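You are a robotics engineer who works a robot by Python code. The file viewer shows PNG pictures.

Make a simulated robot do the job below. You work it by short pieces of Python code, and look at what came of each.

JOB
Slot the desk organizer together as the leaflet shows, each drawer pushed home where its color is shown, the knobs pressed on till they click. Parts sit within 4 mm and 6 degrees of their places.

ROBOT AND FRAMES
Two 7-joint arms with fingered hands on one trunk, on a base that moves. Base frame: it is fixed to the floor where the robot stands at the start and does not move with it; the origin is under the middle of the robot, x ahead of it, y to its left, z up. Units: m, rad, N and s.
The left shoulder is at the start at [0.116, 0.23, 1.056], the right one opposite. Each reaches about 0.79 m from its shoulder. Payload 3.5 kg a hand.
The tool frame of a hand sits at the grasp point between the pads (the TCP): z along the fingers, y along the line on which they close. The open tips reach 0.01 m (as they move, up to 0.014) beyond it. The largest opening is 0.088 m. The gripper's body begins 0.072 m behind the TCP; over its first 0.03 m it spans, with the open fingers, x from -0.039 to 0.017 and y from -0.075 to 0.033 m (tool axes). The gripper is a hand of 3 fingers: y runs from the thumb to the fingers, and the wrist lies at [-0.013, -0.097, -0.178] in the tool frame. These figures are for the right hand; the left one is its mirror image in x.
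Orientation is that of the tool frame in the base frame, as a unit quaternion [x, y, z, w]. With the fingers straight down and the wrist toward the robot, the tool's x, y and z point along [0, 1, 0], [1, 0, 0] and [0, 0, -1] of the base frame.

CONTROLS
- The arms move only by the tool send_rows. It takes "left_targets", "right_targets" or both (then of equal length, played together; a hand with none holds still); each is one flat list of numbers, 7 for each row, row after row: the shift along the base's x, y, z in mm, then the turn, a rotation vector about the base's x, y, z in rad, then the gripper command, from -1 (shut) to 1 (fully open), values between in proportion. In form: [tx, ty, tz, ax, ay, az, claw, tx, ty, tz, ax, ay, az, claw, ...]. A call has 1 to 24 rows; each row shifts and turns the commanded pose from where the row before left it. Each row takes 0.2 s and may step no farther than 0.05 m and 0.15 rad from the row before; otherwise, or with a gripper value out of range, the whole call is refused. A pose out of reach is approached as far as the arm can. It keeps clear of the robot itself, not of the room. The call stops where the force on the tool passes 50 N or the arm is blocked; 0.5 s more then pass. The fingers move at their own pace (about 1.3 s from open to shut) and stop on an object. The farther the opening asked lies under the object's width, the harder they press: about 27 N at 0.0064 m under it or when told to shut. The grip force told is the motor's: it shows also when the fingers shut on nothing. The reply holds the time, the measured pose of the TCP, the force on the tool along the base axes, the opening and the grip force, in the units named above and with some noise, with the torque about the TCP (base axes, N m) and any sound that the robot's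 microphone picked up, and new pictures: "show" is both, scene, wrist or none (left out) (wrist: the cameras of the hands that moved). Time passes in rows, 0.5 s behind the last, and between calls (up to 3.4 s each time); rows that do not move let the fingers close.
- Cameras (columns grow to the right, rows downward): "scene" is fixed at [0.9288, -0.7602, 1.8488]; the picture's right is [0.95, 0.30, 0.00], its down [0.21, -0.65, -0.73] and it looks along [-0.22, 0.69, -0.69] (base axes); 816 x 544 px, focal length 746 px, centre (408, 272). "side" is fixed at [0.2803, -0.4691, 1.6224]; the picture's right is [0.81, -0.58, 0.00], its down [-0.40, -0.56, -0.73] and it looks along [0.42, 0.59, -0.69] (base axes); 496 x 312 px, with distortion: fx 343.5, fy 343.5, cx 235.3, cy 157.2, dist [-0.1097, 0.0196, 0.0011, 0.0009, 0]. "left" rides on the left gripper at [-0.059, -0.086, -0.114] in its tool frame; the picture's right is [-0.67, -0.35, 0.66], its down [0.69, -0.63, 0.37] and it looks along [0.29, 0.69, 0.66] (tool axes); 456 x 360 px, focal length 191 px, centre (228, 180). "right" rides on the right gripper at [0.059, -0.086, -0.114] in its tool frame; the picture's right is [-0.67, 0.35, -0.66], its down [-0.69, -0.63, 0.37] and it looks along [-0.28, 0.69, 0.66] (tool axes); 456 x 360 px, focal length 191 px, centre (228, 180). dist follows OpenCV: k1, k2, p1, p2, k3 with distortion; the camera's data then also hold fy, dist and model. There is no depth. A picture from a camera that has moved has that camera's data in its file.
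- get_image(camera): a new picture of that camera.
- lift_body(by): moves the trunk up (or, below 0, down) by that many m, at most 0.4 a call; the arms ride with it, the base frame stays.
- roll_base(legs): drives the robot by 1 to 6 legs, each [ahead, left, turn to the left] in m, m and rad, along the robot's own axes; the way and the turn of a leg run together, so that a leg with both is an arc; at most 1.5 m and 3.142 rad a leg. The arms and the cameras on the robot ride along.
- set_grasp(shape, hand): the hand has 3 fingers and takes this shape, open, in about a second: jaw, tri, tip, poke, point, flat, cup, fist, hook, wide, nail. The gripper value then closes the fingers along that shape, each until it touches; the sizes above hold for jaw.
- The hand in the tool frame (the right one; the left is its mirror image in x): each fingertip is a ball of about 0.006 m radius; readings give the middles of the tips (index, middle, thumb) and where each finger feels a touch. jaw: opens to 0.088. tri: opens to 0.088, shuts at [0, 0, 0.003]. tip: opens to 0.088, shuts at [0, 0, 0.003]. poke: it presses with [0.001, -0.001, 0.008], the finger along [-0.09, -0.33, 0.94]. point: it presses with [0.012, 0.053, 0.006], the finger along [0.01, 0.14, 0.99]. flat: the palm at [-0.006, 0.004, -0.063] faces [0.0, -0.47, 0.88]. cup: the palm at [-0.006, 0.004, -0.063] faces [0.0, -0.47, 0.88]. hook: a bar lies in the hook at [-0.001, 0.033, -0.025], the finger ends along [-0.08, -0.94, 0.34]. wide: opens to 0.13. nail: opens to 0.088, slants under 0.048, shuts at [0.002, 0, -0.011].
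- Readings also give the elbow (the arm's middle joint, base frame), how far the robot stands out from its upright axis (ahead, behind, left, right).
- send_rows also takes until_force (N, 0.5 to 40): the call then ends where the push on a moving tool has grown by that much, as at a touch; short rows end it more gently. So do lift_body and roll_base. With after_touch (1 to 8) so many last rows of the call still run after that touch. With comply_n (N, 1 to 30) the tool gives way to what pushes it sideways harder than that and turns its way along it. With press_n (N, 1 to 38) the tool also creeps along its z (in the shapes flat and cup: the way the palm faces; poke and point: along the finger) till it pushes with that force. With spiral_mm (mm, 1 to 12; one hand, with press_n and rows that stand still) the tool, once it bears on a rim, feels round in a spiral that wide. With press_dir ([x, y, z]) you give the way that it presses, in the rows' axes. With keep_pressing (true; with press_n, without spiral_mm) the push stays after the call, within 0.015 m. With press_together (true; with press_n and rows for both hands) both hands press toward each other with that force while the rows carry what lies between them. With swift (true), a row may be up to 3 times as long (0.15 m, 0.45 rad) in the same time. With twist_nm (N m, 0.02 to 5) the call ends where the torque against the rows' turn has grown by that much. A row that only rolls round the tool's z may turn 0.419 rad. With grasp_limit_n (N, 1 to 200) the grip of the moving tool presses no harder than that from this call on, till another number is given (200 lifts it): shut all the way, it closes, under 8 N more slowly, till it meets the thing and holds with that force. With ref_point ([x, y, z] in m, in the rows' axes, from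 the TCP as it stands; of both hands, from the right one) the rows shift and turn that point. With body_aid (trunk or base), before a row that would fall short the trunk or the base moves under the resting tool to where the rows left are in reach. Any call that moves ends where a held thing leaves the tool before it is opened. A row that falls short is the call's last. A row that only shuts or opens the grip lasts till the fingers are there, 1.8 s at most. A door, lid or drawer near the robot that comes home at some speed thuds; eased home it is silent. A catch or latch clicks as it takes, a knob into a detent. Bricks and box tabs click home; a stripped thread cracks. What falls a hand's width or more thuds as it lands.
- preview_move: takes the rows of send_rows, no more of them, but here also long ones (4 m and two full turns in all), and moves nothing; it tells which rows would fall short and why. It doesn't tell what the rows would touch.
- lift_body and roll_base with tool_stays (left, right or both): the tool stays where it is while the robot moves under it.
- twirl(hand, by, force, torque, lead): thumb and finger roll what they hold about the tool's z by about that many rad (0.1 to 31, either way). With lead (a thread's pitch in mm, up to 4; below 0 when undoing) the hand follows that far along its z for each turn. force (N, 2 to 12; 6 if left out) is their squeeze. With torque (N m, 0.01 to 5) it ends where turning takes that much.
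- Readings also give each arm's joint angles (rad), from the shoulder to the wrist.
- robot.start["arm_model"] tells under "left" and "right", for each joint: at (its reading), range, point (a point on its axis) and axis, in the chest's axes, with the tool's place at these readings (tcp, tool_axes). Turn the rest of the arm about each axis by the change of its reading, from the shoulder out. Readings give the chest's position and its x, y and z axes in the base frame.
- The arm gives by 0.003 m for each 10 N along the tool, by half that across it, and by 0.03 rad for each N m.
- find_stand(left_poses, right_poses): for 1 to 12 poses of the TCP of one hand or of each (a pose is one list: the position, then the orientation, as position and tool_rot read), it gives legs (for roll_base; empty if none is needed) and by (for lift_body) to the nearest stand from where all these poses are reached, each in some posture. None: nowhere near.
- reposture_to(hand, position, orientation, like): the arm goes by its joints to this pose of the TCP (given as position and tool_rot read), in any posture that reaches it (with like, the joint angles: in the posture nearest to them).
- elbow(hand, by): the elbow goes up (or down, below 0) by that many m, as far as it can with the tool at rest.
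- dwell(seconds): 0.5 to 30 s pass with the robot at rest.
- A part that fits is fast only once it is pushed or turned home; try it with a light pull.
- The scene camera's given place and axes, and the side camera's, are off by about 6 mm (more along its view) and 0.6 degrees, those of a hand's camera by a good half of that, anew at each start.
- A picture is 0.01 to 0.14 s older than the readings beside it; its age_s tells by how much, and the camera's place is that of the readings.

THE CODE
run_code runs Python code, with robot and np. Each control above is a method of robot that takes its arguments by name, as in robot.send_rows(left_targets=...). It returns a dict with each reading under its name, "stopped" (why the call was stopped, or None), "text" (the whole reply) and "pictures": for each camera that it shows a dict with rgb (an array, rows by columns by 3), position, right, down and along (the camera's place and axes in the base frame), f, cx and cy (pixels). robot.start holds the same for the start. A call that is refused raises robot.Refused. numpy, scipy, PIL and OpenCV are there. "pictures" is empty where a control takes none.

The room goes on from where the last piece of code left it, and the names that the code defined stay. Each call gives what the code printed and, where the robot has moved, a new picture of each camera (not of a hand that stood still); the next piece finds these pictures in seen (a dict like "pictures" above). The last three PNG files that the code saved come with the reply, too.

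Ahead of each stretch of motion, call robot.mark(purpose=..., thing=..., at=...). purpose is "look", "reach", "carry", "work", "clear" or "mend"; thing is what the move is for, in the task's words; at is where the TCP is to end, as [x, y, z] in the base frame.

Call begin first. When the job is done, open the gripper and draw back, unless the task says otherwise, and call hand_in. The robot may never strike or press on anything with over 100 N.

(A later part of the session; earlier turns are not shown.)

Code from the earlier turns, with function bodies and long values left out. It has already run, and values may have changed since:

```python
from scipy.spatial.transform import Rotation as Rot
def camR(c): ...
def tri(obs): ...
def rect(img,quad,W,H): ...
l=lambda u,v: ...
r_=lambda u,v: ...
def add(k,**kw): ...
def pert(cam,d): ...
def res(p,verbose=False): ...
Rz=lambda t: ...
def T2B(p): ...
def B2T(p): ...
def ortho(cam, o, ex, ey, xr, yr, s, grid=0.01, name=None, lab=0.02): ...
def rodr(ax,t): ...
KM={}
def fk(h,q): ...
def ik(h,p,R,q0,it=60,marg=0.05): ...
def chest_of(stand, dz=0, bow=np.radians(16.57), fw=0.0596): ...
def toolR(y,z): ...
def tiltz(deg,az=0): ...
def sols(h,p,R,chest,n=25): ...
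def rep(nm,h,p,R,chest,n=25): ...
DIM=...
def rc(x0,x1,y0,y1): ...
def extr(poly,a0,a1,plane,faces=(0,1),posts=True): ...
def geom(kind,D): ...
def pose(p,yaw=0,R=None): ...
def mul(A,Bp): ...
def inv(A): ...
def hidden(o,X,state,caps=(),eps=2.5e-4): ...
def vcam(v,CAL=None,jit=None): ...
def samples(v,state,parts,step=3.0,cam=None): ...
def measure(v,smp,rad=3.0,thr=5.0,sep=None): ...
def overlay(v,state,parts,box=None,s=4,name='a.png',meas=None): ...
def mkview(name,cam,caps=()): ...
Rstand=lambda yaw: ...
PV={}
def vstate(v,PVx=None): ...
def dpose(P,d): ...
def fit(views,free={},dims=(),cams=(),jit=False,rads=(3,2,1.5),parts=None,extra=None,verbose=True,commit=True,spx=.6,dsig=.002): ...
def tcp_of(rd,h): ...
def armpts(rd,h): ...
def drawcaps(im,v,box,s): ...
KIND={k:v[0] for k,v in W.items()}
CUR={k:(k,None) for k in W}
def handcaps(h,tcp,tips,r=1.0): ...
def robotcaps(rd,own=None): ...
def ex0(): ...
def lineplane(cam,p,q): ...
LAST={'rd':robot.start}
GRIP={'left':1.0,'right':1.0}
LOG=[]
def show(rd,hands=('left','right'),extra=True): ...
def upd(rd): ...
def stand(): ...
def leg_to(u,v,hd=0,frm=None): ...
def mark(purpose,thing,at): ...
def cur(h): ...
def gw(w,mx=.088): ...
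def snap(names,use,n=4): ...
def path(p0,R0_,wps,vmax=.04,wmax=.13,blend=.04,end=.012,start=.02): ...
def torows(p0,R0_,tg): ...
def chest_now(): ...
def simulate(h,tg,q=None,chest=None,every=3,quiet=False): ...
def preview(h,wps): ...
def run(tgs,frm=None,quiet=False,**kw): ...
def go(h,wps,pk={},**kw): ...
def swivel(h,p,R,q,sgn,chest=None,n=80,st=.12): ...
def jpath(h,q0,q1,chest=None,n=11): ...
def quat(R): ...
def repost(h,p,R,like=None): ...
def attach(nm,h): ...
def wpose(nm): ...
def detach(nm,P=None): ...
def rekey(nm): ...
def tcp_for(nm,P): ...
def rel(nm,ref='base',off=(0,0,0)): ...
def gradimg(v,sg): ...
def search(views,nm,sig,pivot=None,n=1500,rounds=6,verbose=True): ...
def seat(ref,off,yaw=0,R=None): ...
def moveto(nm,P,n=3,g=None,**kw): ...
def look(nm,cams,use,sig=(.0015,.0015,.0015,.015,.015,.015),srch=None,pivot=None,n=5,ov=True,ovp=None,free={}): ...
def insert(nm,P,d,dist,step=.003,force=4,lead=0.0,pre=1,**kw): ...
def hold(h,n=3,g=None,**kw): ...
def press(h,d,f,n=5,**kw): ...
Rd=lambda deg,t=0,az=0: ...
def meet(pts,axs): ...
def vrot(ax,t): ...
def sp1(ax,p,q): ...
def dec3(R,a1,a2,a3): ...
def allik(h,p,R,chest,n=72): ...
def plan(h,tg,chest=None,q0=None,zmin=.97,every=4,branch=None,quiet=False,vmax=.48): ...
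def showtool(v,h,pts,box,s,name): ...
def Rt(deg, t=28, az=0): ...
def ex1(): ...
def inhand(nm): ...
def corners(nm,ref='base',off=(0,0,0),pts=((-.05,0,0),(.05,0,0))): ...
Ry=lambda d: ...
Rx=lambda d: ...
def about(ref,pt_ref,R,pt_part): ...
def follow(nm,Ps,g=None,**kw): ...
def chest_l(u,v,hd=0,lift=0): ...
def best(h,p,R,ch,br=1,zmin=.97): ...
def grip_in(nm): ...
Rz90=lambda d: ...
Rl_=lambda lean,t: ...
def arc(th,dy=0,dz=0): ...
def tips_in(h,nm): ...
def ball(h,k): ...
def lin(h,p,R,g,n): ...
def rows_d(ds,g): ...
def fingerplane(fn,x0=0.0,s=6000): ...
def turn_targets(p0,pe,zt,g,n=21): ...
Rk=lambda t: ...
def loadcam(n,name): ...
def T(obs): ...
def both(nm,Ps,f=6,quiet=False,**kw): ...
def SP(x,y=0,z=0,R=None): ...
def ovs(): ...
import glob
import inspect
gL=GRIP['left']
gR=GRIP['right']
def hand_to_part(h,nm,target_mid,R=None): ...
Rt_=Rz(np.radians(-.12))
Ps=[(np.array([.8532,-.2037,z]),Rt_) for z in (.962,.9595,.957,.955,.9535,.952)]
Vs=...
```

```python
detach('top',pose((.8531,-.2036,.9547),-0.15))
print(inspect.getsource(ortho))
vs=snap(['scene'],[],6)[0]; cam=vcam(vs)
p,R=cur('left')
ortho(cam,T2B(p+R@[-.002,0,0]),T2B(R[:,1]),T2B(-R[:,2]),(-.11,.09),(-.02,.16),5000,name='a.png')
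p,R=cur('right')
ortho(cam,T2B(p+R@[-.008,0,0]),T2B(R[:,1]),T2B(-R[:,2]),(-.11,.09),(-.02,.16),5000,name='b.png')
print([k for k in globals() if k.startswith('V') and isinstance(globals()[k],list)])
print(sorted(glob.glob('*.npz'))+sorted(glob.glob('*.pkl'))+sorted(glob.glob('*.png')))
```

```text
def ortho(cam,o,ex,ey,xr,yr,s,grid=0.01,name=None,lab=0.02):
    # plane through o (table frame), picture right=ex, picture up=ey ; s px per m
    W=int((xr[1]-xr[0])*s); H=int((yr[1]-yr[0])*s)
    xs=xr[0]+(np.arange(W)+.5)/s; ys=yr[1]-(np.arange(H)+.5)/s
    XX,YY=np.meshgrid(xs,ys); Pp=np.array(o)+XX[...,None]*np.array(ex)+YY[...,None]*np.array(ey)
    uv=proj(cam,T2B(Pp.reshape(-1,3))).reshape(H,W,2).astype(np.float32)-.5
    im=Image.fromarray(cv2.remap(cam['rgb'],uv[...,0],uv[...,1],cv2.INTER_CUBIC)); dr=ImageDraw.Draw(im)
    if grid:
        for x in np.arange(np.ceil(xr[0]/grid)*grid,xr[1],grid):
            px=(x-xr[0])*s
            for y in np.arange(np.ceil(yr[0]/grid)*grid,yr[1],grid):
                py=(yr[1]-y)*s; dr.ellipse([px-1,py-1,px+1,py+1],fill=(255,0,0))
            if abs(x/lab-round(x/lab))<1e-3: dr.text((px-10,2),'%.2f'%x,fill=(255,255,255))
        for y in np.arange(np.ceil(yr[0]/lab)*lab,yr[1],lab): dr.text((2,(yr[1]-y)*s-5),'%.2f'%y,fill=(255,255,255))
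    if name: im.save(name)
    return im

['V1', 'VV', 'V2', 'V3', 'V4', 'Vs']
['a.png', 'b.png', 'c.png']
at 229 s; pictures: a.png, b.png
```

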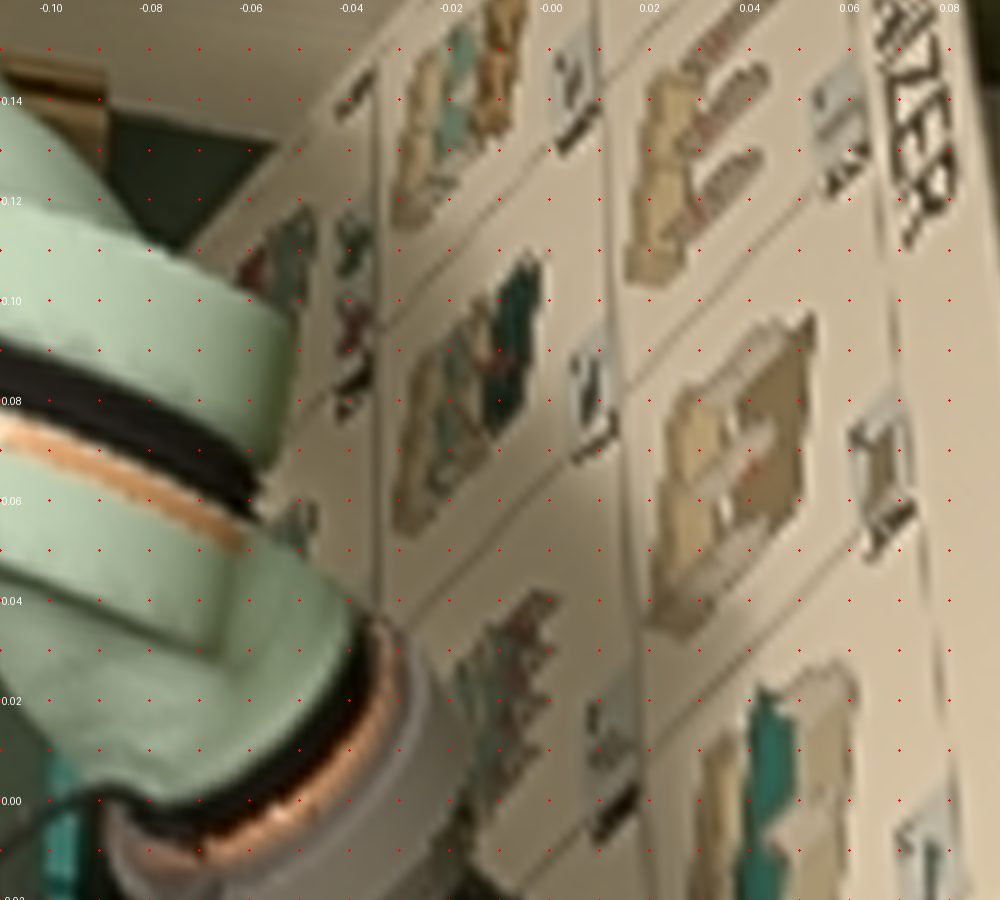

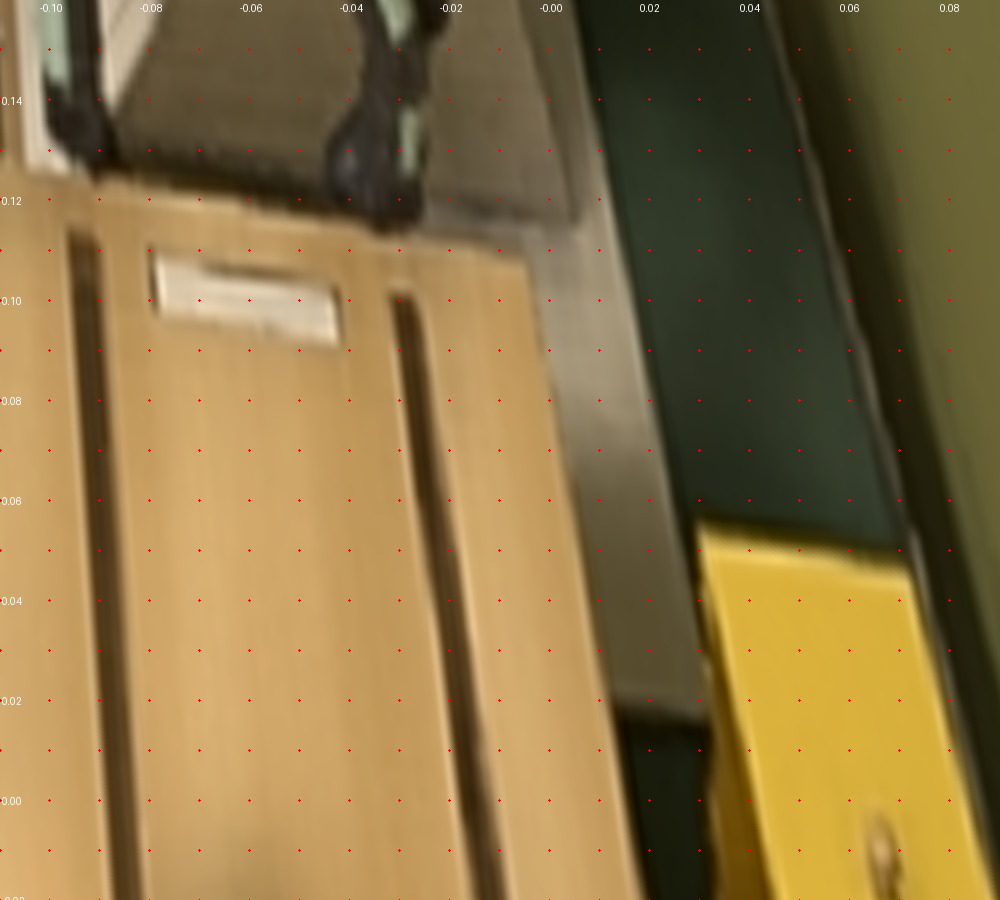

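```python
p,R=cur('left')
ortho(cam,p+R@[-.002,0,0],R[:,1],-R[:,2],(-.11,.09),(-.02,.16),5000,name='a.png')
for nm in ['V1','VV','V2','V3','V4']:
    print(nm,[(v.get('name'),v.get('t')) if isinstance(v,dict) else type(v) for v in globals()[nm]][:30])
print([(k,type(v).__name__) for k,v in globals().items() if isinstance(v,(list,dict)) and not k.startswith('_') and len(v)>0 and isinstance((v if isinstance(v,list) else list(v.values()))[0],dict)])
print(len(LOG),[ (r.get('time_s'),r.get('left_grip_width'),r.get('right_grip_width')) for r in LOG[:200:6]])
```

```text
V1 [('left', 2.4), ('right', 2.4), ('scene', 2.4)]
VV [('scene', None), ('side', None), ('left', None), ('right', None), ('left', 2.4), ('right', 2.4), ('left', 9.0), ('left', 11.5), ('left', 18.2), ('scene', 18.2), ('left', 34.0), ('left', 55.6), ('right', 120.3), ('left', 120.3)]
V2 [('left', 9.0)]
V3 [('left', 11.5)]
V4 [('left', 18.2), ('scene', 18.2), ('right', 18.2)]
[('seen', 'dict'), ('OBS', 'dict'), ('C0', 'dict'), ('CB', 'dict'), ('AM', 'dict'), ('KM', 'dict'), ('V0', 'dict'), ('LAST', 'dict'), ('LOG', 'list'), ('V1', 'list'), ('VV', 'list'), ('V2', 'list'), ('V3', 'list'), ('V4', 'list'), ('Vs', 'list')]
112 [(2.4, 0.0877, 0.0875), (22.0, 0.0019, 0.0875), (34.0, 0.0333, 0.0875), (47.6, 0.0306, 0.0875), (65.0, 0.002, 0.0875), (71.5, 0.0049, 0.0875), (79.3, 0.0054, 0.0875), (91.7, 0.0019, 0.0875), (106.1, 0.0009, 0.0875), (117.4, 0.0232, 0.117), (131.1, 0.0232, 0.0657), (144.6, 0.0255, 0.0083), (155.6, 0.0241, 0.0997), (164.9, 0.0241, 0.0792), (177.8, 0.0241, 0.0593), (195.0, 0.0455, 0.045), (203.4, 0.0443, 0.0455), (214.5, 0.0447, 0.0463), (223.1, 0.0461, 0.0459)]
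at 229 s; pictures: a.png
```

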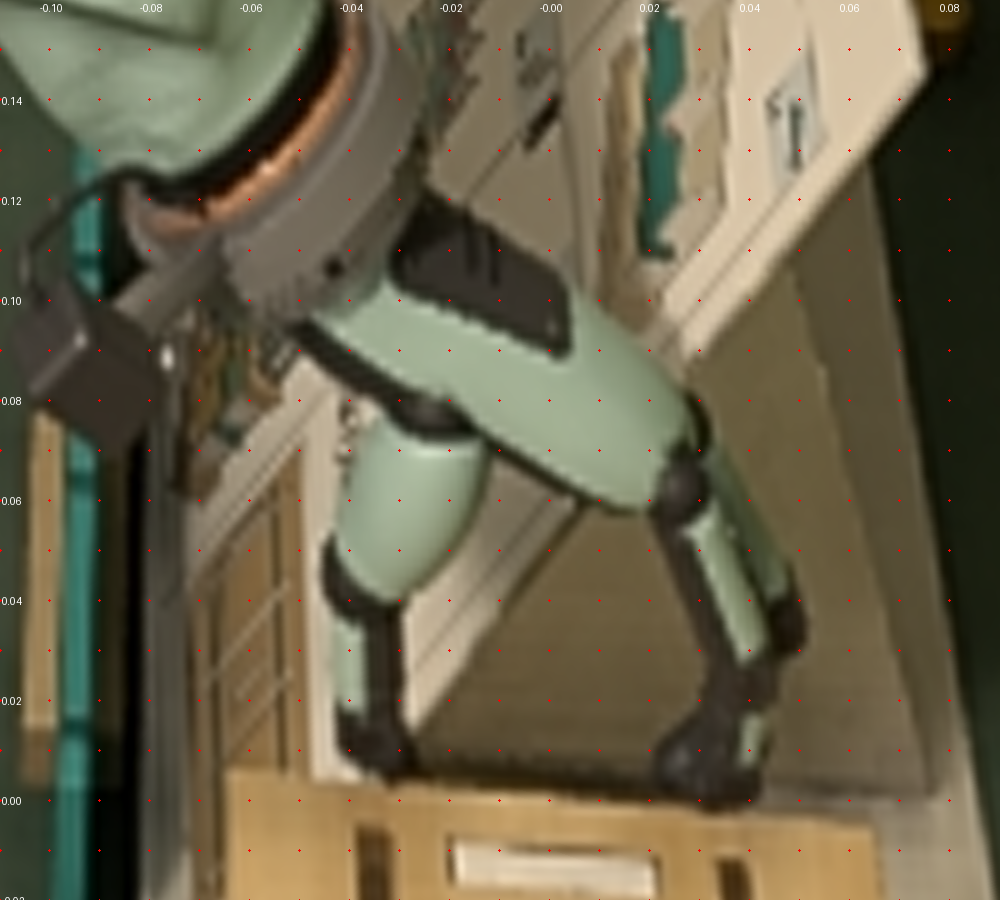

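```python
ch=chest_now()
for h in ('left','right'):
    for nm,p,R in (('A',(.7602,.0972,.861),Rd(0)),('B',(.7594,-.2029,.861),Rd(0,9,0)),('Bapp',(.755,-.2029,.885),Rd(0,16,0)),('rear',(.888,-.2036,1.0),Rd(0)),('rear9',(.888,-.2036,1.02),Rd(0,9,0)),('front',(.818,-.2036,1.0),Rd(0)),('front hi',(.818,-.2036,1.04),Rd(0))):
        print(h,nm,best(h,np.array(p),R,ch,1),best(h,np.array(p),R,ch,-1))
print(KM['left']['lim'].T,KM['right']['lim'].T)
for yaw in (90,-90):
    for p in ((.528,.2938,.853),(.528,.3416,.853),(.528,.3898,.853),(.528,.4375,.853),(.853,-.1075,1.0),(.853,-.2355,1.0),(.853,-.2995,1.0),(.853,-.2995,1.05)):
        print(yaw,p,best('left',np.array(p),Rd(yaw),ch,1),best('left',np.array(p),Rd(yaw),ch,-1),best('right',np.array(p),Rd(yaw),ch,1))
```

```text
left A (np.float64(0.61), np.float64(1.9)) (np.float64(0.61), np.float64(1.9))
left B (np.float64(0.5), np.float64(1.75)) (np.float64(0.76), np.float64(1.75))
left Bapp (np.float64(0.41), np.float64(1.84)) (np.float64(0.67), np.float64(1.84))
left rear (np.float64(0.29), np.float64(0.68)) (np.float64(0.65), np.float64(0.68))
left rear9 (np.float64(0.57), np.float64(0.94)) (np.float64(0.88), np.float64(0.94))
left front (np.float64(0.6), np.float64(1.23)) (np.float64(0.95), np.float64(1.23))
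left front hi (np.float64(0.52), np.float64(1.15)) (np.float64(0.9), np.float64(1.15))
right A None None
right B (np.float64(0.49), np.float64(1.81)) (np.float64(0.7), np.float64(1.81))
right Bapp (np.float64(0.39), np.float64(1.9)) (np.float64(0.61), np.float64(1.9))
right rear (np.float64(0.32), np.float64(0.79)) (np.float64(0.76), np.float64(0.79))
right rear9 (np.float64(0.58), np.float64(1.02)) (np.float64(0.93), np.float64(1.02))
right front (np.float64(0.6), np.float64(1.3)) (np.float64(0.98), np.float64(1.3))
right front hi (np.float64(0.51), np.float64(1.22)) (np.float64(0.9), np.float64(1.22))
[[-1.1519 -0.4014 -2.5656  0.0349 -2.8623 -2.8623 -3.002 ]
 [ 2.9671  2.5656  2.5656  2.5133  2.8623  2.8623  3.002 ]] [[-1.1519 -0.4014 -2.5656  0.0349 -2.8623 -2.8623 -3.002 ]
 [ 2.9671  2.5656  2.5656  2.5133  2.8623  2.8623  3.002 ]]
90 (0.528, 0.2938, 0.853) (np.float64(0.18), np.float64(2.34)) (np.float64(0.17), np.float64(2.34)) None
90 (0.528, 0.3416, 0.853) (np.float64(0.29), np.float64(2.22)) (np.float64(0.29), np.float64(2.22)) None
90 (0.528, 0.3898, 0.853) (np.float64(0.42), np.float64(2.09)) (np.float64(0.42), np.float64(2.09)) None
90 (0.528, 0.4375, 0.853) (np.float64(0.42), np.float64(1.94)) (np.float64(0.58), np.float64(1.94)) None
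90 (0.853, -0.1075, 1.0) None None None
90 (0.853, -0.2355, 1.0) None None None
90 (0.853, -0.2995, 1.0) None None None
90 (0.853, -0.2995, 1.05) None None None
-90 (0.528, 0.2938, 0.853) (np.float64(0.83), np.float64(1.68)) (np.float64(0.17), np.float64(1.68)) None
-90 (0.528, 0.3416, 0.853) (np.float64(0.77), np.float64(1.48)) (np.float64(0.25), np.float64(1.48)) None
-90 (0.528, 0.3898, 0.853) (np.float64(0.76), np.float64(1.23)) (np.float64(0.32), np.float64(1.23)) None
-90 (0.528, 0.4375, 0.853) (np.float64(0.74), np.float64(0.89)) (np.float64(0.37), np.float64(0.89)) None
-90 (0.853, -0.1075, 1.0) None None None
-90 (0.853, -0.2355, 1.0) None None None
-90 (0.853, -0.2995, 1.0) None None None
-90 (0.853, -0.2995, 1.05) None None None
at 229 s; pictures: none, as the robot has not moved
```

```python
for r in LOG:
    if r.get('time_s',0)<122 and 'left_grip_width' in r:
        print(r['time_s'],r['left_grip_width'],r['left_gripper_force'],r.get('left_shape'),B2T(r['left_position']).round(3),np.round(np.array(r['left_fingertips'])*1e3).astype(int).tolist(),[t is not None for t in r['left_touch']] if r.get('left_touch') else None)
```

```text
2.4 0.0877 0.0 jaw [0.563 0.225 1.094] [[-5, 49, 2], [9, 50, 3], [0, -50, 1]] None
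9.0 0.0881 0.0 jaw [0.666 0.289 1.019] [[-5, 49, 2], [9, 50, 3], [0, -50, 1]] None
11.5 0.0331 0.1 jaw [0.696 0.285 0.907] [[-5, 21, 4], [9, 23, 3], [0, -24, 2]] None
13.5 0.005 27.1 jaw [0.696 0.287 0.904] [[-5, 6, 3], [8, 6, 3], [1, -10, 3]] [True, True, True]
18.2 0.0019 26.9 jaw [ 0.854 -0.31   0.95 ] [[-5, 4, 3], [10, 5, 2], [1, -10, 3]] [True, True, True]
19.6 0.0019 26.8 jaw [ 0.851 -0.311  0.938] [[-5, 4, 3], [10, 5, 2], [1, -10, 3]] [True, True, True]
22.0 0.0019 27.4 jaw [ 0.85  -0.311  0.923] [[-5, 4, 3], [10, 5, 2], [1, -10, 3]] [True, True, True]
23.1 0.0019 26.8 jaw [ 0.85  -0.312  0.922] [[-5, 4, 3], [10, 5, 2], [1, -10, 2]] [True, True, True]
24.2 0.0014 26.9 jaw [ 0.85  -0.312  0.924] [[-5, 4, 3], [9, 5, 3], [1, -10, 3]] [True, True, True]
25.1 0.0014 27.1 jaw [ 0.852 -0.311  0.926] [[-5, 4, 3], [9, 5, 3], [1, -10, 3]] [True, True, True]
26.6 0.0015 26.9 jaw [ 0.85  -0.311  0.923] [[-5, 4, 3], [9, 5, 3], [1, -10, 3]] [True, True, True]
28.2 0.0334 0.1 jaw [ 0.85  -0.311  0.922] [[-4, 22, 3], [9, 23, 2], [0, -24, 4]] None
34.0 0.0333 0.1 jaw [0.697 0.338 0.904] [[-4, 22, 3], [9, 23, 2], [0, -24, 4]] None
35.9 0.0014 27.4 jaw [0.695 0.337 0.906] [[-7, 7, 3], [9, 7, 4], [0, -8, 3]] [True, True, True]
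40.4 0.0002 27.2 jaw [ 0.852 -0.209  0.944] [[-4, 7, 3], [9, 4, 3], [-2, -6, 3]] [True, True, True]
42.8 0.0002 26.4 jaw [ 0.852 -0.204  0.94 ] [[-4, 7, 3], [10, 6, 3], [0, -7, 3]] [True, True, True]
43.5 0.0002 27.2 jaw [ 0.85  -0.204  0.939] [[-4, 7, 3], [10, 6, 3], [0, -7, 3]] [True, True, True]
46.1 0.0005 27.6 jaw [ 0.85  -0.205  0.923] [[-4, 7, 3], [9, 6, 3], [1, -8, 3]] [True, True, True]
47.6 0.0306 0.1 jaw [ 0.851 -0.205  0.922] [[-4, 21, 2], [9, 21, 4], [0, -22, 2]] None
51.3 0.0244 0.0 jaw [0.728 0.018 1.001] [[-5, 20, 5], [9, 19, 3], [0, -20, 3]] None
55.6 0.0244 0.1 jaw [0.697 0.391 0.907] [[-5, 20, 5], [9, 19, 3], [0, -20, 3]] None
57.4 0.002 14.1 jaw [0.698 0.393 0.906] [[-7, 4, 4], [8, 6, 3], [0, -10, 3]] [True, True, True]
62.5 0.0021 13.7 jaw [ 0.853 -0.096  0.949] [[-2, 6, 4], [10, 6, 3], [1, -10, 2]] [True, True, True]
63.4 0.0021 14.2 jaw [ 0.855 -0.099  0.946] [[-3, 5, 4], [10, 7, 3], [1, -10, 2]] [True, True, True]
65.0 0.002 14.2 jaw [ 0.853 -0.097  0.946] [[-6, 4, 3], [10, 9, 5], [5, -9, 2]] [True, True, True]
66.1 0.0005 27.5 jaw [ 0.853 -0.097  0.945] [[-6, 3, 3], [6, 9, 3], [6, -7, 2]] [True, True, True]
67.2 0.0028 6.0 jaw [ 0.853 -0.098  0.945] [[-6, 7, 4], [10, 6, 3], [-3, -9, 3]] [True, True, True]
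68.4 0.0 6.0 jaw [ 0.852 -0.1    0.946] [[-5, 6, 3], [10, 6, 4], [-1, -10, 2]] [True, True, True]
69.2 0.0 6.2 jaw [ 0.852 -0.1    0.946] [[-5, 6, 3], [10, 6, 4], [-1, -10, 2]] [True, True, True]
70.0 0.0 5.8 jaw [ 0.852 -0.1    0.946] [[-5, 5, 3], [10, 6, 4], [1, -9, 3]] [True, True, True]
71.5 0.0049 0.1 jaw [ 0.852 -0.1    0.946] [[-5, 9, 4], [10, 10, 4], [0, -9, 2]] [False, True, True]
72.4 0.0062 12.0 jaw [ 0.852 -0.1    0.946] [[-6, 9, 3], [9, 8, 2], [0, -7, 2]] [True, True, True]
73.2 0.0047 8.8 jaw [ 0.851 -0.1    0.946] [[-5, 10, 3], [10, 8, 4], [0, -7, 2]] [True, True, True]
74.1 0.0064 11.5 jaw [ 0.856 -0.1    0.948] [[-4, 10, 3], [8, 8, 2], [0, -7, 2]] [True, True, True]
76.0 0.006 9.4 jaw [ 0.856 -0.099  0.938] [[-5, 9, 4], [11, 7, 3], [0, -8, 2]] [True, True, True]
77.7 0.0053 8.9 jaw [ 0.857 -0.099  0.94 ] [[-5, 9, 4], [11, 7, 3], [0, -8, 2]] [True, True, True]
79.3 0.0054 7.5 jaw [ 0.855 -0.1    0.929] [[-5, 9, 4], [9, 8, 3], [0, -8, 2]] [True, True, True]
80.7 0.0286 0.1 jaw [ 0.855 -0.1    0.929] [[-6, 21, 3], [9, 20, 4], [1, -21, 3]] None
82.3 0.0288 0.0 jaw [ 0.857 -0.099  1.007] [[-6, 21, 3], [9, 20, 4], [1, -21, 3]] None
87.0 0.0288 0.1 jaw [0.684 0.447 1.044] [[-6, 21, 3], [9, 20, 4], [1, -21, 3]] None
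88.6 0.0288 0.0 jaw [0.681 0.446 0.96 ] [[-6, 21, 3], [9, 20, 4], [1, -21, 3]] None
89.8 0.0159 0.1 jaw [0.692 0.447 0.905] [[-5, 15, 4], [9, 15, 2], [0, -15, 4]] None
91.7 0.0019 4.9 jaw [0.692 0.447 0.909] [[-6, 6, 4], [8, 6, 3], [-1, -8, 2]] [True, True, True]
93.0 0.0036 6.7 jaw [0.692 0.448 0.942] [[-5, 6, 3], [8, 6, 3], [0, -9, 3]] [True, True, True]
94.5 0.002 4.0 jaw [0.692 0.448 0.942] [[-5, 6, 3], [9, 7, 3], [0, -8, 2]] [True, True, True]
98.0 0.002 3.3 jaw [0.682 0.076 1.071] [[-5, 6, 3], [10, 6, 3], [-1, -9, 3]] [True, True, True]
102.2 0.0016 1.6 jaw [ 0.919 -0.189  1.087] [[-5, 6, 3], [9, 6, 3], [-1, -9, 3]] [True, True, True]
104.8 0.0011 1.7 jaw [ 0.912 -0.208  0.991] [[-5, 6, 3], [9, 6, 3], [0, -9, 3]] [True, True, True]
106.1 0.0009 2.7 jaw [ 0.91  -0.221  0.98 ] [[-4, 5, 4], [9, 6, 3], [0, -9, 3]] [True, True, True]
108.0 0.0019 1.2 jaw [ 0.915 -0.197  0.973] [[-6, 6, 5], [10, 6, 3], [0, -10, 3]] [True, True, True]
110.1 0.0013 2.3 jaw [ 0.91  -0.189  0.944] [[-6, 6, 5], [9, 7, 4], [0, -9, 2]] [True, True, True]
111.9 0.0025 2.9 jaw [ 0.91  -0.185  0.934] [[-5, 6, 4], [9, 6, 2], [-1, -11, 3]] [True, True, True]
112.6 0.0045 0.2 jaw [ 0.91  -0.181  0.934] [[-5, 6, 5], [8, 9, 3], [0, -12, 3]] None
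113.6 0.0232 0.0 jaw [ 0.91  -0.181  0.935] [[-5, 18, 4], [9, 18, 3], [-1, -19, 3]] None
117.4 0.0232 0.0 jaw [0.702 0.09  0.989] [[-5, 18, 4], [9, 18, 3], [-1, -19, 3]] None
120.3 0.0232 0.0 jaw [0.702 0.09  0.989] [[-5, 18, 4], [9, 18, 3], [-1, -19, 3]] None
at 229 s; pictures: none, as the robot has not moved
```

```python
def hspheres(h,w):
    m=np.array([1 if h=='right' else -1,1,1.]); ty=w/2+.006; C=[]; d=ty-.029
    for x,lab in ((.005,'idx'),(-.009,'mid')):
        xm=x*1.5+.001; pts=[((xm,.024,-.066),.010),((xm*.6+x*.4,.0415+.55*d,-.031),.0085),((x,.037+.8*d,-.012),.0075),((x,ty,.003),.0065)]
        for a,b in zip(pts,pts[1:]): C.append((lab,a,b))
        C.append(('palm',((xm*.8,-.04,-.108),.018),((xm*.8,.017,-.072),.014)))
    pts=[((.003,-.025,-.078),.016),((.003,-.035-.45*d,-.045),.012),((0,-.036-.8*d,-.012),.0075),((0,-ty,.003),.0065)]
    for a,b in zip(pts,pts[1:]): C.append(('thumb',a,b))
    C.append(('wrist',((-.011,-.058,-.128),.034),((-.013,-.097,-.178),.048)))
    C.append(('cam',((.062,-.094,-.122),.019),((.02,-.08,-.13),.012)))
    X=[];r=[];L=[]
    for lab,(a,ra),(b,rb) in C:
        for t in np.linspace(0,1,6): X.append((np.array(a)*(1-t)+np.array(b)*t)*m); r.append(ra*(1-t)+rb*t); L.append(lab)
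    return np.array(X),np.array(r),L
def boxd(X,P,B):
    Y=(X-P[0])@P[1]; q=np.abs(Y[:,None]-B.mean(1)[None])-(B[:,1]-B[:,0])[None]/2
    return (np.linalg.norm(np.maximum(q,0),axis=2)+np.minimum(q.max(2),0)).min(1)
ENV={'table':((.43,-1.0,.7),(1.04,.56,.8107)),'bwall':((1.04,-1,0),(1.2,1,2)),'lwall':((-1,.555,0),(1.2,.7,2)),'bbox':((.48,-.52,.8),(.625,-.38,.877)),
     'holdB':((.748,-.251,.81),(.771,-.1495,.824)),'holdA':((.749,.047,.81),(.772,.148,.824)),'rails':((.634,-.278,.81),(.695,-.122,.821)),'riser':((.48,-.28,.81),(.565,-.12,.822)),
     'lfoot':((.777,-.025,.81),(.968,.395,.8137)),'lstrut':((.915,.06,.81),(.968,.31,1.0))}
KN={'k1':(.773,-.064),'k2':(.624,.360),'k3':(.490,.224),'k4':(.994,.291)}
def world(ignore=()):
    Wd={}
    for k in CUR:
        if k in ignore or k=='mat' or CUR[k][1] is not None: continue
        Wd[k]=(wpose(k),geom(KIND[k],DIM)[1])
    for k,b in ENV.items():
        if k not in ignore: Wd[k]=(pose((0,0,0)),np.array([b],float))
    for k,(u,v) in KN.items():
        if k not in ignore: Wd[k]=(pose((u,v,.8107)),np.array([[(-.01,-.01,0),(.01,.01,.02)]]))
    return Wd
def partpts(nm,step=.008):
    E=geom(KIND[nm],DIM)[0]; return np.vstack([a+(b-a)*np.linspace(0,1,int(np.linalg.norm(b-a)/step)+2)[:,None] for a,b in E])
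def clear(h,tg,ignore=(),held=None,lim=.02,w0=None,mx=.088,sub=2,start=None,ret=False,rate=.0135):
    Wd=world(ignore); res={}; w=LAST['rd'][h+'_grip_width'] if w0 is None else w0; p0,R0_=start or cur(h)
    HP=None
    if held: Pin=held[1] if isinstance(held,tuple) else PV[CUR[held][0]]; HP=partpts(held[0] if isinstance(held,tuple) else held)@Pin[1].T+Pin[0]
    for i,(p1,R1,g) in enumerate(tg):
        rv=Rot.from_matrix(R1@R0_.T).as_rotvec()
        for t in np.arange(1,sub+1)/sub:
            p=p0+(p1-p0)*t; R=Rot.from_rotvec(rv*t).as_matrix()@R0_
            if not held: w+=np.clip((g+1)/2*mx-w,-rate/sub,rate/sub)
            X,r,L=hspheres(h,w)
            if HP is not None: X=np.vstack([X,HP]); r=np.r_[r,np.zeros(len(HP))]; L=L+['held']*len(HP)
            X=X@R.T+p
            for k,(P,B) in Wd.items():
                d=boxd(X,P,B)-r
                for grp in ((False,True) if HP is not None else (False,)):
                    msk=np.array([l=='held' for l in L])==grp; j=np.where(msk)[0][d[msk].argmin()]; kk=k+('*' if grp else '')
                    if d[j]<res.get(kk,(lim,))[0]: res[kk]=(d[j],L[j],i)
        p0,R0_=p1,R1
    if ret: return res
    print(h,'clear:',', '.join('%s %.1f(%s@%d)'%(k,v[0]*1e3,v[1],v[2]) for k,v in sorted(res.items(),key=lambda kv:kv[1][0])))
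pl,Rl=cur('left'); pr,Rr=cur('right')
l0=(pl+[0,.009,.001],Rl); r0=(pr+[0,-.009,.001],Rr)
g20=gw(.020)
tl=path(*l0,[((.77,-.06,.95),Rd(2),g20),((.755,.085,.925),Rd(0),g20),((.7605,.0972,.895),Rd(0),g20)],blend=.03)
trr=path(*r0,[((.73,-.34,.95),Rd(0,8,0),g20),((.72,-.215,.92),Rd(0,16,0),g20),((.752,-.2015,.888),Rd(0,16,0),g20)],blend=.03)
print(len(tl),len(trr)); simulate('left',tl); simulate('right',trr)
clear('left',tl,start=l0); clear('right',trr,start=r0,w0=.088)
t2=path(trr[-1][0],trr[-1][1],[((.757,-.2015,.874),Rd(0,13,0),g20),((.7597,-.2015,.861),Rd(0,9,0),g20)],vmax=.01,blend=.004)
clear('right',t2,start=trr[-1][:2],w0=.02)
```

```text
9 10
0 ok [ 0.836 -0.067  0.951] q [ 2.08  1.04 -1.55  1.54 -2.13  1.26 -2.31] el [0.54 0.17 1.13] wr [ 0.73 -0.04  1.12]
3 ok [ 0.766 -0.021  0.943] q [ 2.15  1.24 -1.62  1.87 -2.21  1.37 -2.31] el [0.5  0.22 1.15] wr [ 0.67 -0.01  1.12]
6 ok [0.757 0.079 0.919] q [ 2.05  1.5  -1.64  1.92 -2.14  1.19 -2.48] el [0.44 0.28 1.13] wr [0.66 0.09 1.1 ]
8 ok [0.76  0.097 0.895] q [ 1.99  1.52 -1.66  1.91 -2.15  1.11 -2.47] el [0.44 0.28 1.12] wr [0.66 0.11 1.07]
0 ok [ 0.835 -0.341  0.951] q [ 2.18  1.09 -1.72  1.59 -2.05  1.13 -2.22] el [ 0.53 -0.57  1.15] wr [ 0.73 -0.37  1.12]
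3 ok [ 0.738 -0.331  0.948] q [ 2.33  1.21 -1.81  2.08 -2.36  1.31 -1.97] el [ 0.49 -0.6   1.18] wr [ 0.62 -0.35  1.11]
6 ok [ 0.723 -0.234  0.924] q [ 2.33  0.88 -1.81  2.07 -2.59  1.49 -1.69] el [ 0.54 -0.51  1.18] wr [ 0.58 -0.25  1.07]
9 ok [ 0.752 -0.202  0.888] q [ 2.25  0.73 -1.83  1.91 -2.67  1.46 -1.64] el [ 0.56 -0.47  1.16] wr [ 0.61 -0.21  1.03]
left clear: top 5.6(idx@0), leaf 13.5(mid@0), longA 16.2(thumb@8), up3 17.1(idx@0)
right clear: top 3.9(idx@3), longB 10.9(idx@9), up1 18.4(idx@1), up2 18.5(mid@9)
right clear: longB 4.2(idx@1), shelf 5.8(mid@2), up2 6.6(mid@2), top 9.5(mid@2), base 15.5(mid@2)
at 229 s; pictures: none, as the robot has not moved
```

```python
mark('clear','top',r0[0])
m=run({'left':[(pl+[0,.004,.001],Rl,gL),(l0[0],Rl,gL)],'right':[(pr+[0,-.004,.001],Rr,gR),(r0[0],Rr,gR)]},quiet=True)
rd=robot.set_grasp(shape='jaw',hand='right'); m=upd(rd); GRIP['right']=1.0; show(m,extra=False)
tl=path(*cur('left'),[((.77,-.06,.95),Rd(2),g20),((.755,.085,.925),Rd(0),g20),((.7605,.0972,.893),Rd(0),g20)],blend=.03)
trr=path(*cur('right'),[((.715,-.343,.95),Rd(0,8,0),g20),((.715,-.215,.92),Rd(0,16,0),g20),((.751,-.2015,.887),Rd(0,16,0),g20)],blend=.03)
clear('left',tl); clear('right',trr)
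mark('reach','long divider',(.751,-.2015,.887))
m=run({'left':tl,'right':trr})
```

```text
left p [ 0.8536 -0.0715  0.9483] y [0.997 0.069 0.018] z [ 0.03  -0.18  -0.983] F [ 1.3 -0.3  0.4] M [ 0.01 -0.01  0.02] w 0.0464 gf 0.0
right p [ 0.8541 -0.3372  0.9502] y [ 0.996 -0.088  0.02 ] z [ 0.035  0.173 -0.984] F [0.8 0.4 0.2] M [ 0.01 -0.    0.03] w 0.0839 gf 0.1
left clear: top 2.9(idx@0), up3 14.4(idx@0), longA 14.6(thumb@8), leaf 15.7(mid@0)
right clear: top 3.2(thumb@0), longB 9.6(idx@9), up1 15.4(thumb@0), up2 19.4(mid@9)
left p [0.7605 0.0959 0.8958] y [1.    0.001 0.   ] z [ 0.     0.003 -1.   ] F [ 0.3 -0.1  0.1] M [ 0.02 -0.   -0.01] w 0.019 gf 0.0
   q [ 1.98  1.53 -1.64  1.93 -2.17  1.14 -2.47] el [0.437 0.284 1.122] tips [[-0.0053, 0.0162, 0.0028], [0.0089, 0.0163, 0.003], [-0.0001, -0.0169, 0.0031]]
right p [ 0.7516 -0.2021  0.8863] y [0.961 0.002 0.276] z [ 0.276 -0.003 -0.961] F [ 0.9  0.4 -0.4] M [-0.03 -0.01 -0.01] w 0.0197 gf 0.0
   q [ 2.24  0.74 -1.81  1.93 -2.68  1.48 -1.65] el [ 0.558 -0.472  1.154] tips [[0.0047, 0.0165, 0.0036], [-0.0086, 0.016, 0.0033], [-0.0003, -0.0172, 0.0035]]
  > left joints allow a turn about the tool's z of: [0.349, -6.109]
  > right joints allow a turn about the tool's z of: [5.411, -1.047]
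   err mm [-0.  -1.3  2.8] deg [ 0.16 -0.02  0.06]
   err mm [ 0.6 -0.6 -0.7] deg [-0.19  0.    0.06]
at 234 s; pictures: scene, right, left, side
```

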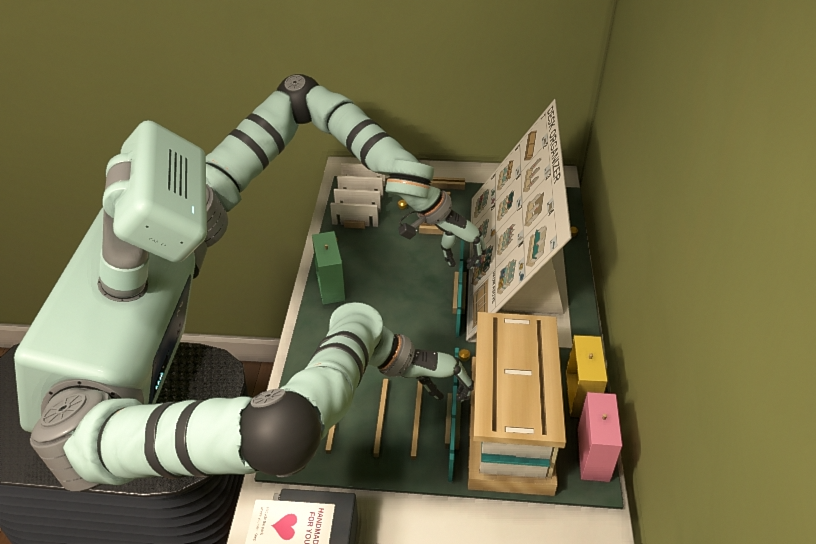

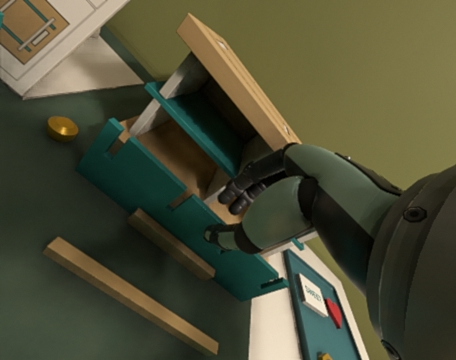

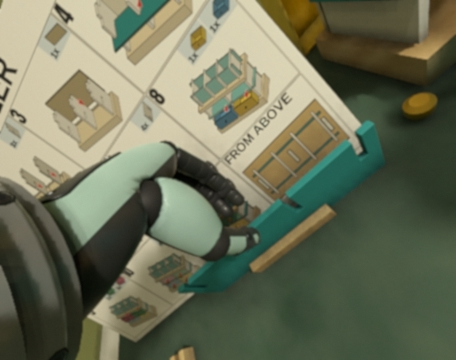

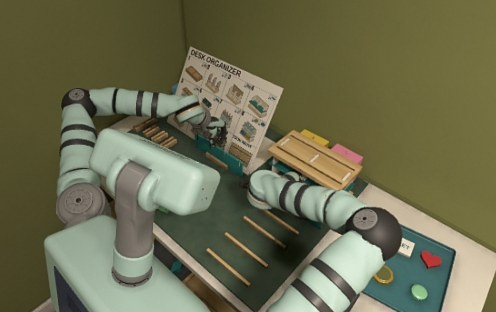

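```python
for k in ('longA','longB','top'): rekey(k)
Vs=snap(['left','right','scene'],['longA','longB','top','base','up1','up2','up3','shelf'],8)
fit(Vs,{CUR['longA'][0]:(.001,.001,0,0,.01,.005),CUR['longB'][0]:(.001,.001,0,0,.01,.005),CUR['top'][0]:(.001,.001,.0005,.002,.002,.003)},dims=('lL','lH','lT','ln1','ln2','lnw','lnd'),rads=(2.5,1.5),jit=True,dsig=.0007)
overlay(Vs[0],vstate(Vs[0]),['longA'],name='a.png'); overlay(Vs[1],vstate(Vs[1]),['longB','top','shelf','up3'],name='b.png')
Pl=wpose('leaf')
ortho(vcam(Vs[0]),np.array([.777,.395,.81]),np.array([0,-1,0]),Pl[1][:,2],(.19,.43),(0,.2),5000,grid=0,name='c.png')
```

```text
views: [('left', 339, 0.15), ('right', 515, 0.21), ('scene', 516, 0.2)]
longA#137 [0.7595 0.0972 0.8107] rv [ 0.  -0.2 -0.1] moved [-0.7  0.1  0.   0.  -0.2  0. ] sd [0.3 0.2 0.  0.  0.3 0.1]
longB#138 [ 0.7593 -0.2027  0.8107] rv [-0.   0.2 -0.1] moved [-0.1  0.2  0.   0.   0.2  0.1] sd [0.3 0.2 0.  0.  0.3 0.1]
top#139 [ 0.8527 -0.2043  0.9556] rv [ 0.  -0.  -0.2] moved [-0.4 -0.7  0.9  0.  -0.  -0.1] sd [0.1 0.2 0.2 0.1 0.1 0.1]
{'lL': (np.float64(219.5), np.float64(0.4)), 'lH': (np.float64(63.2), np.float64(0.2)), 'lT': (np.float64(5.8), np.float64(0.1)), 'ln1': (np.float64(32.1), np.float64(0.2)), 'ln2': (np.float64(96.0), np.float64(0.2)), 'lnw': (np.float64(7.3), np.float64(0.2)), 'lnd': (np.float64(28.7), np.float64(0.4))}
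at 234 s; pictures: a.png, b.png, c.png
```

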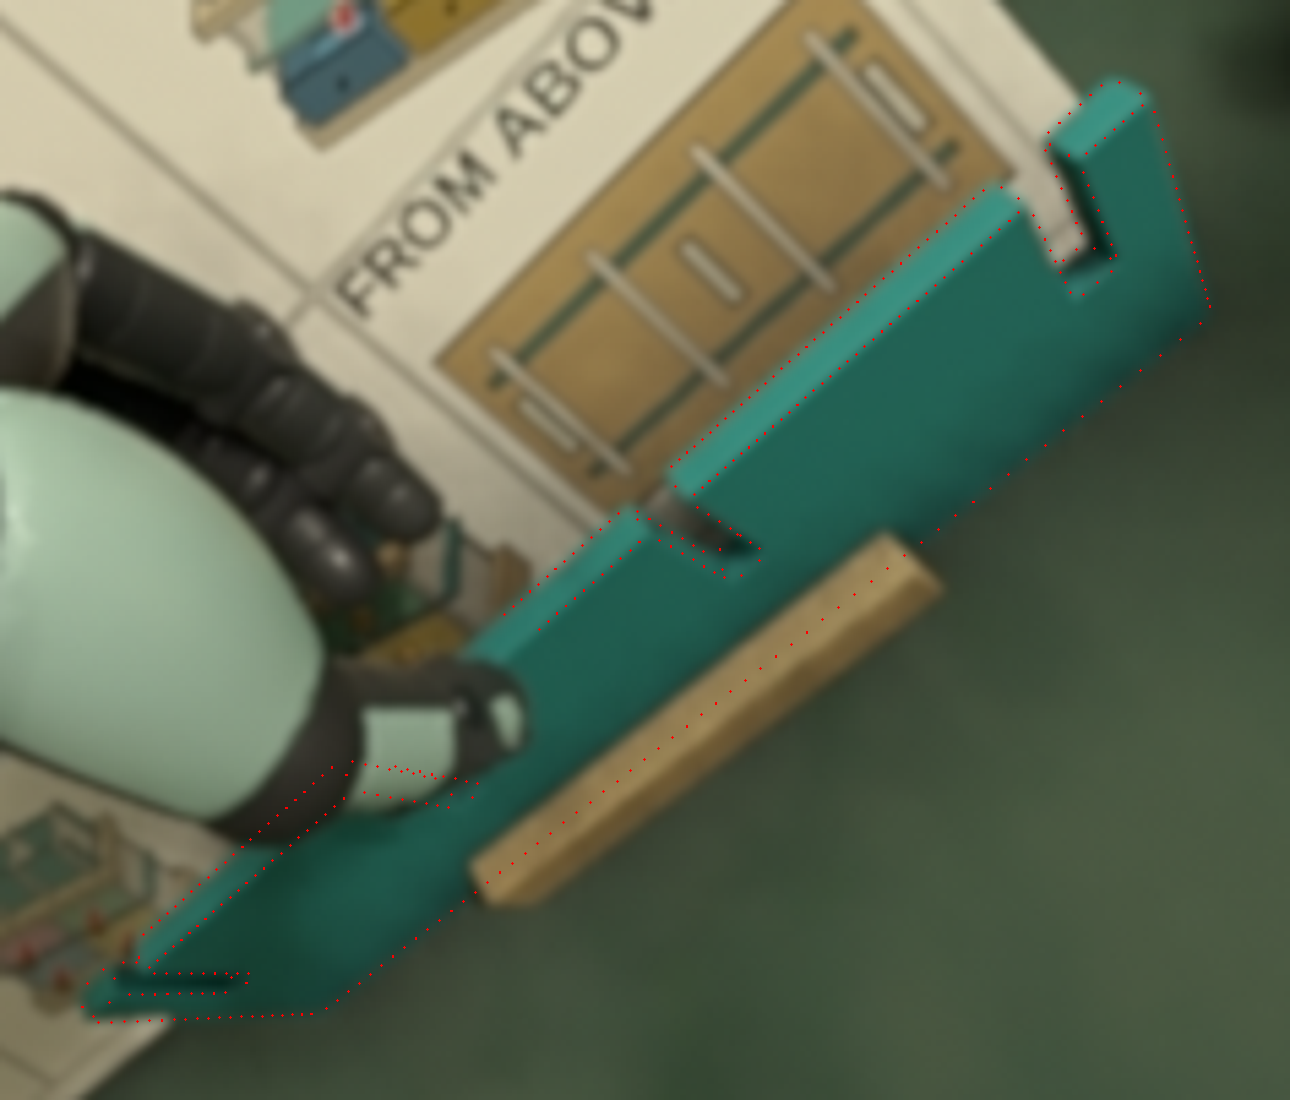

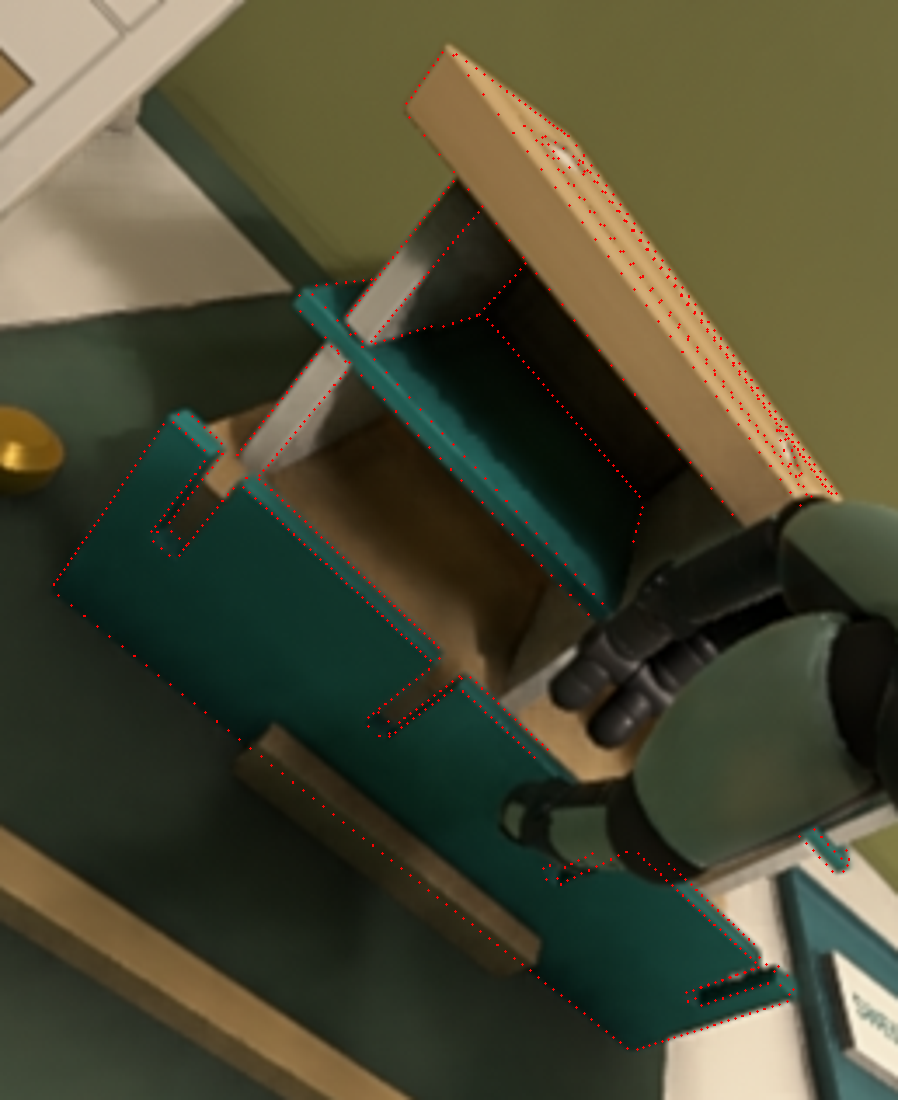

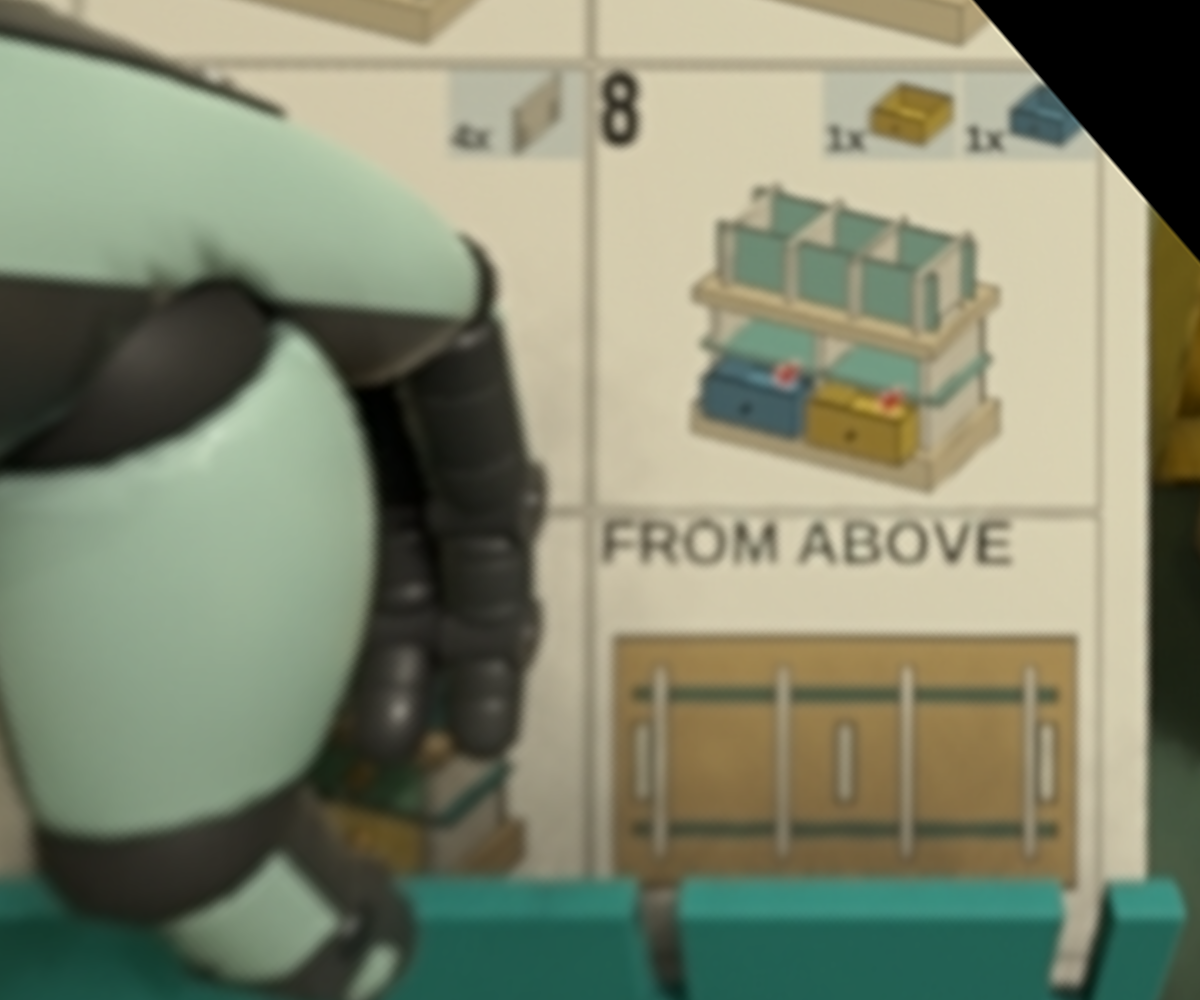

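```python
t2=path(*cur('right'),[((.757,-.2017,.874),Rd(0,13,0),g20),((.7598,-.2017,.862),Rd(0,9,0),g20)],vmax=.011,blend=.004,end=.006)
clear('right',t2)
mark('reach','long divider',t2[-1][0])
m=run({'right':t2})
print(tips_in('right','longB'))
```

```text
right clear: longB 3.8(idx@0), shelf 5.9(mid@2), up2 6.5(idx@2), top 9.0(mid@2), base 16.4(mid@2)
right p [ 0.757  -0.2007  0.8627] y [0.987 0.002 0.159] z [ 0.159  0.001 -0.987] F [ 0.5 -0.4  0.3] M [ 0.03 -0.03  0.  ] w 0.0197 gf 0.1
   q [ 2.18  0.73 -1.78  1.84 -2.56  1.4  -1.73] el [ 0.568 -0.474  1.137] tips [[0.0047, 0.0165, 0.0036], [-0.0086, 0.016, 0.0033], [-0.0003, -0.0172, 0.0035]]
  > right joints allow a turn about the tool's z of: [2.443, -1.047]
   err mm [-2.8  1.   0.7] deg [ 0.03 -0.14  0.1 ]
[[ 14.3   6.8  51.1]
 [ 13.8  -6.5  51.3]
 [-18.9   1.7  45.8]]
at 235 s; pictures: scene, right, side
```

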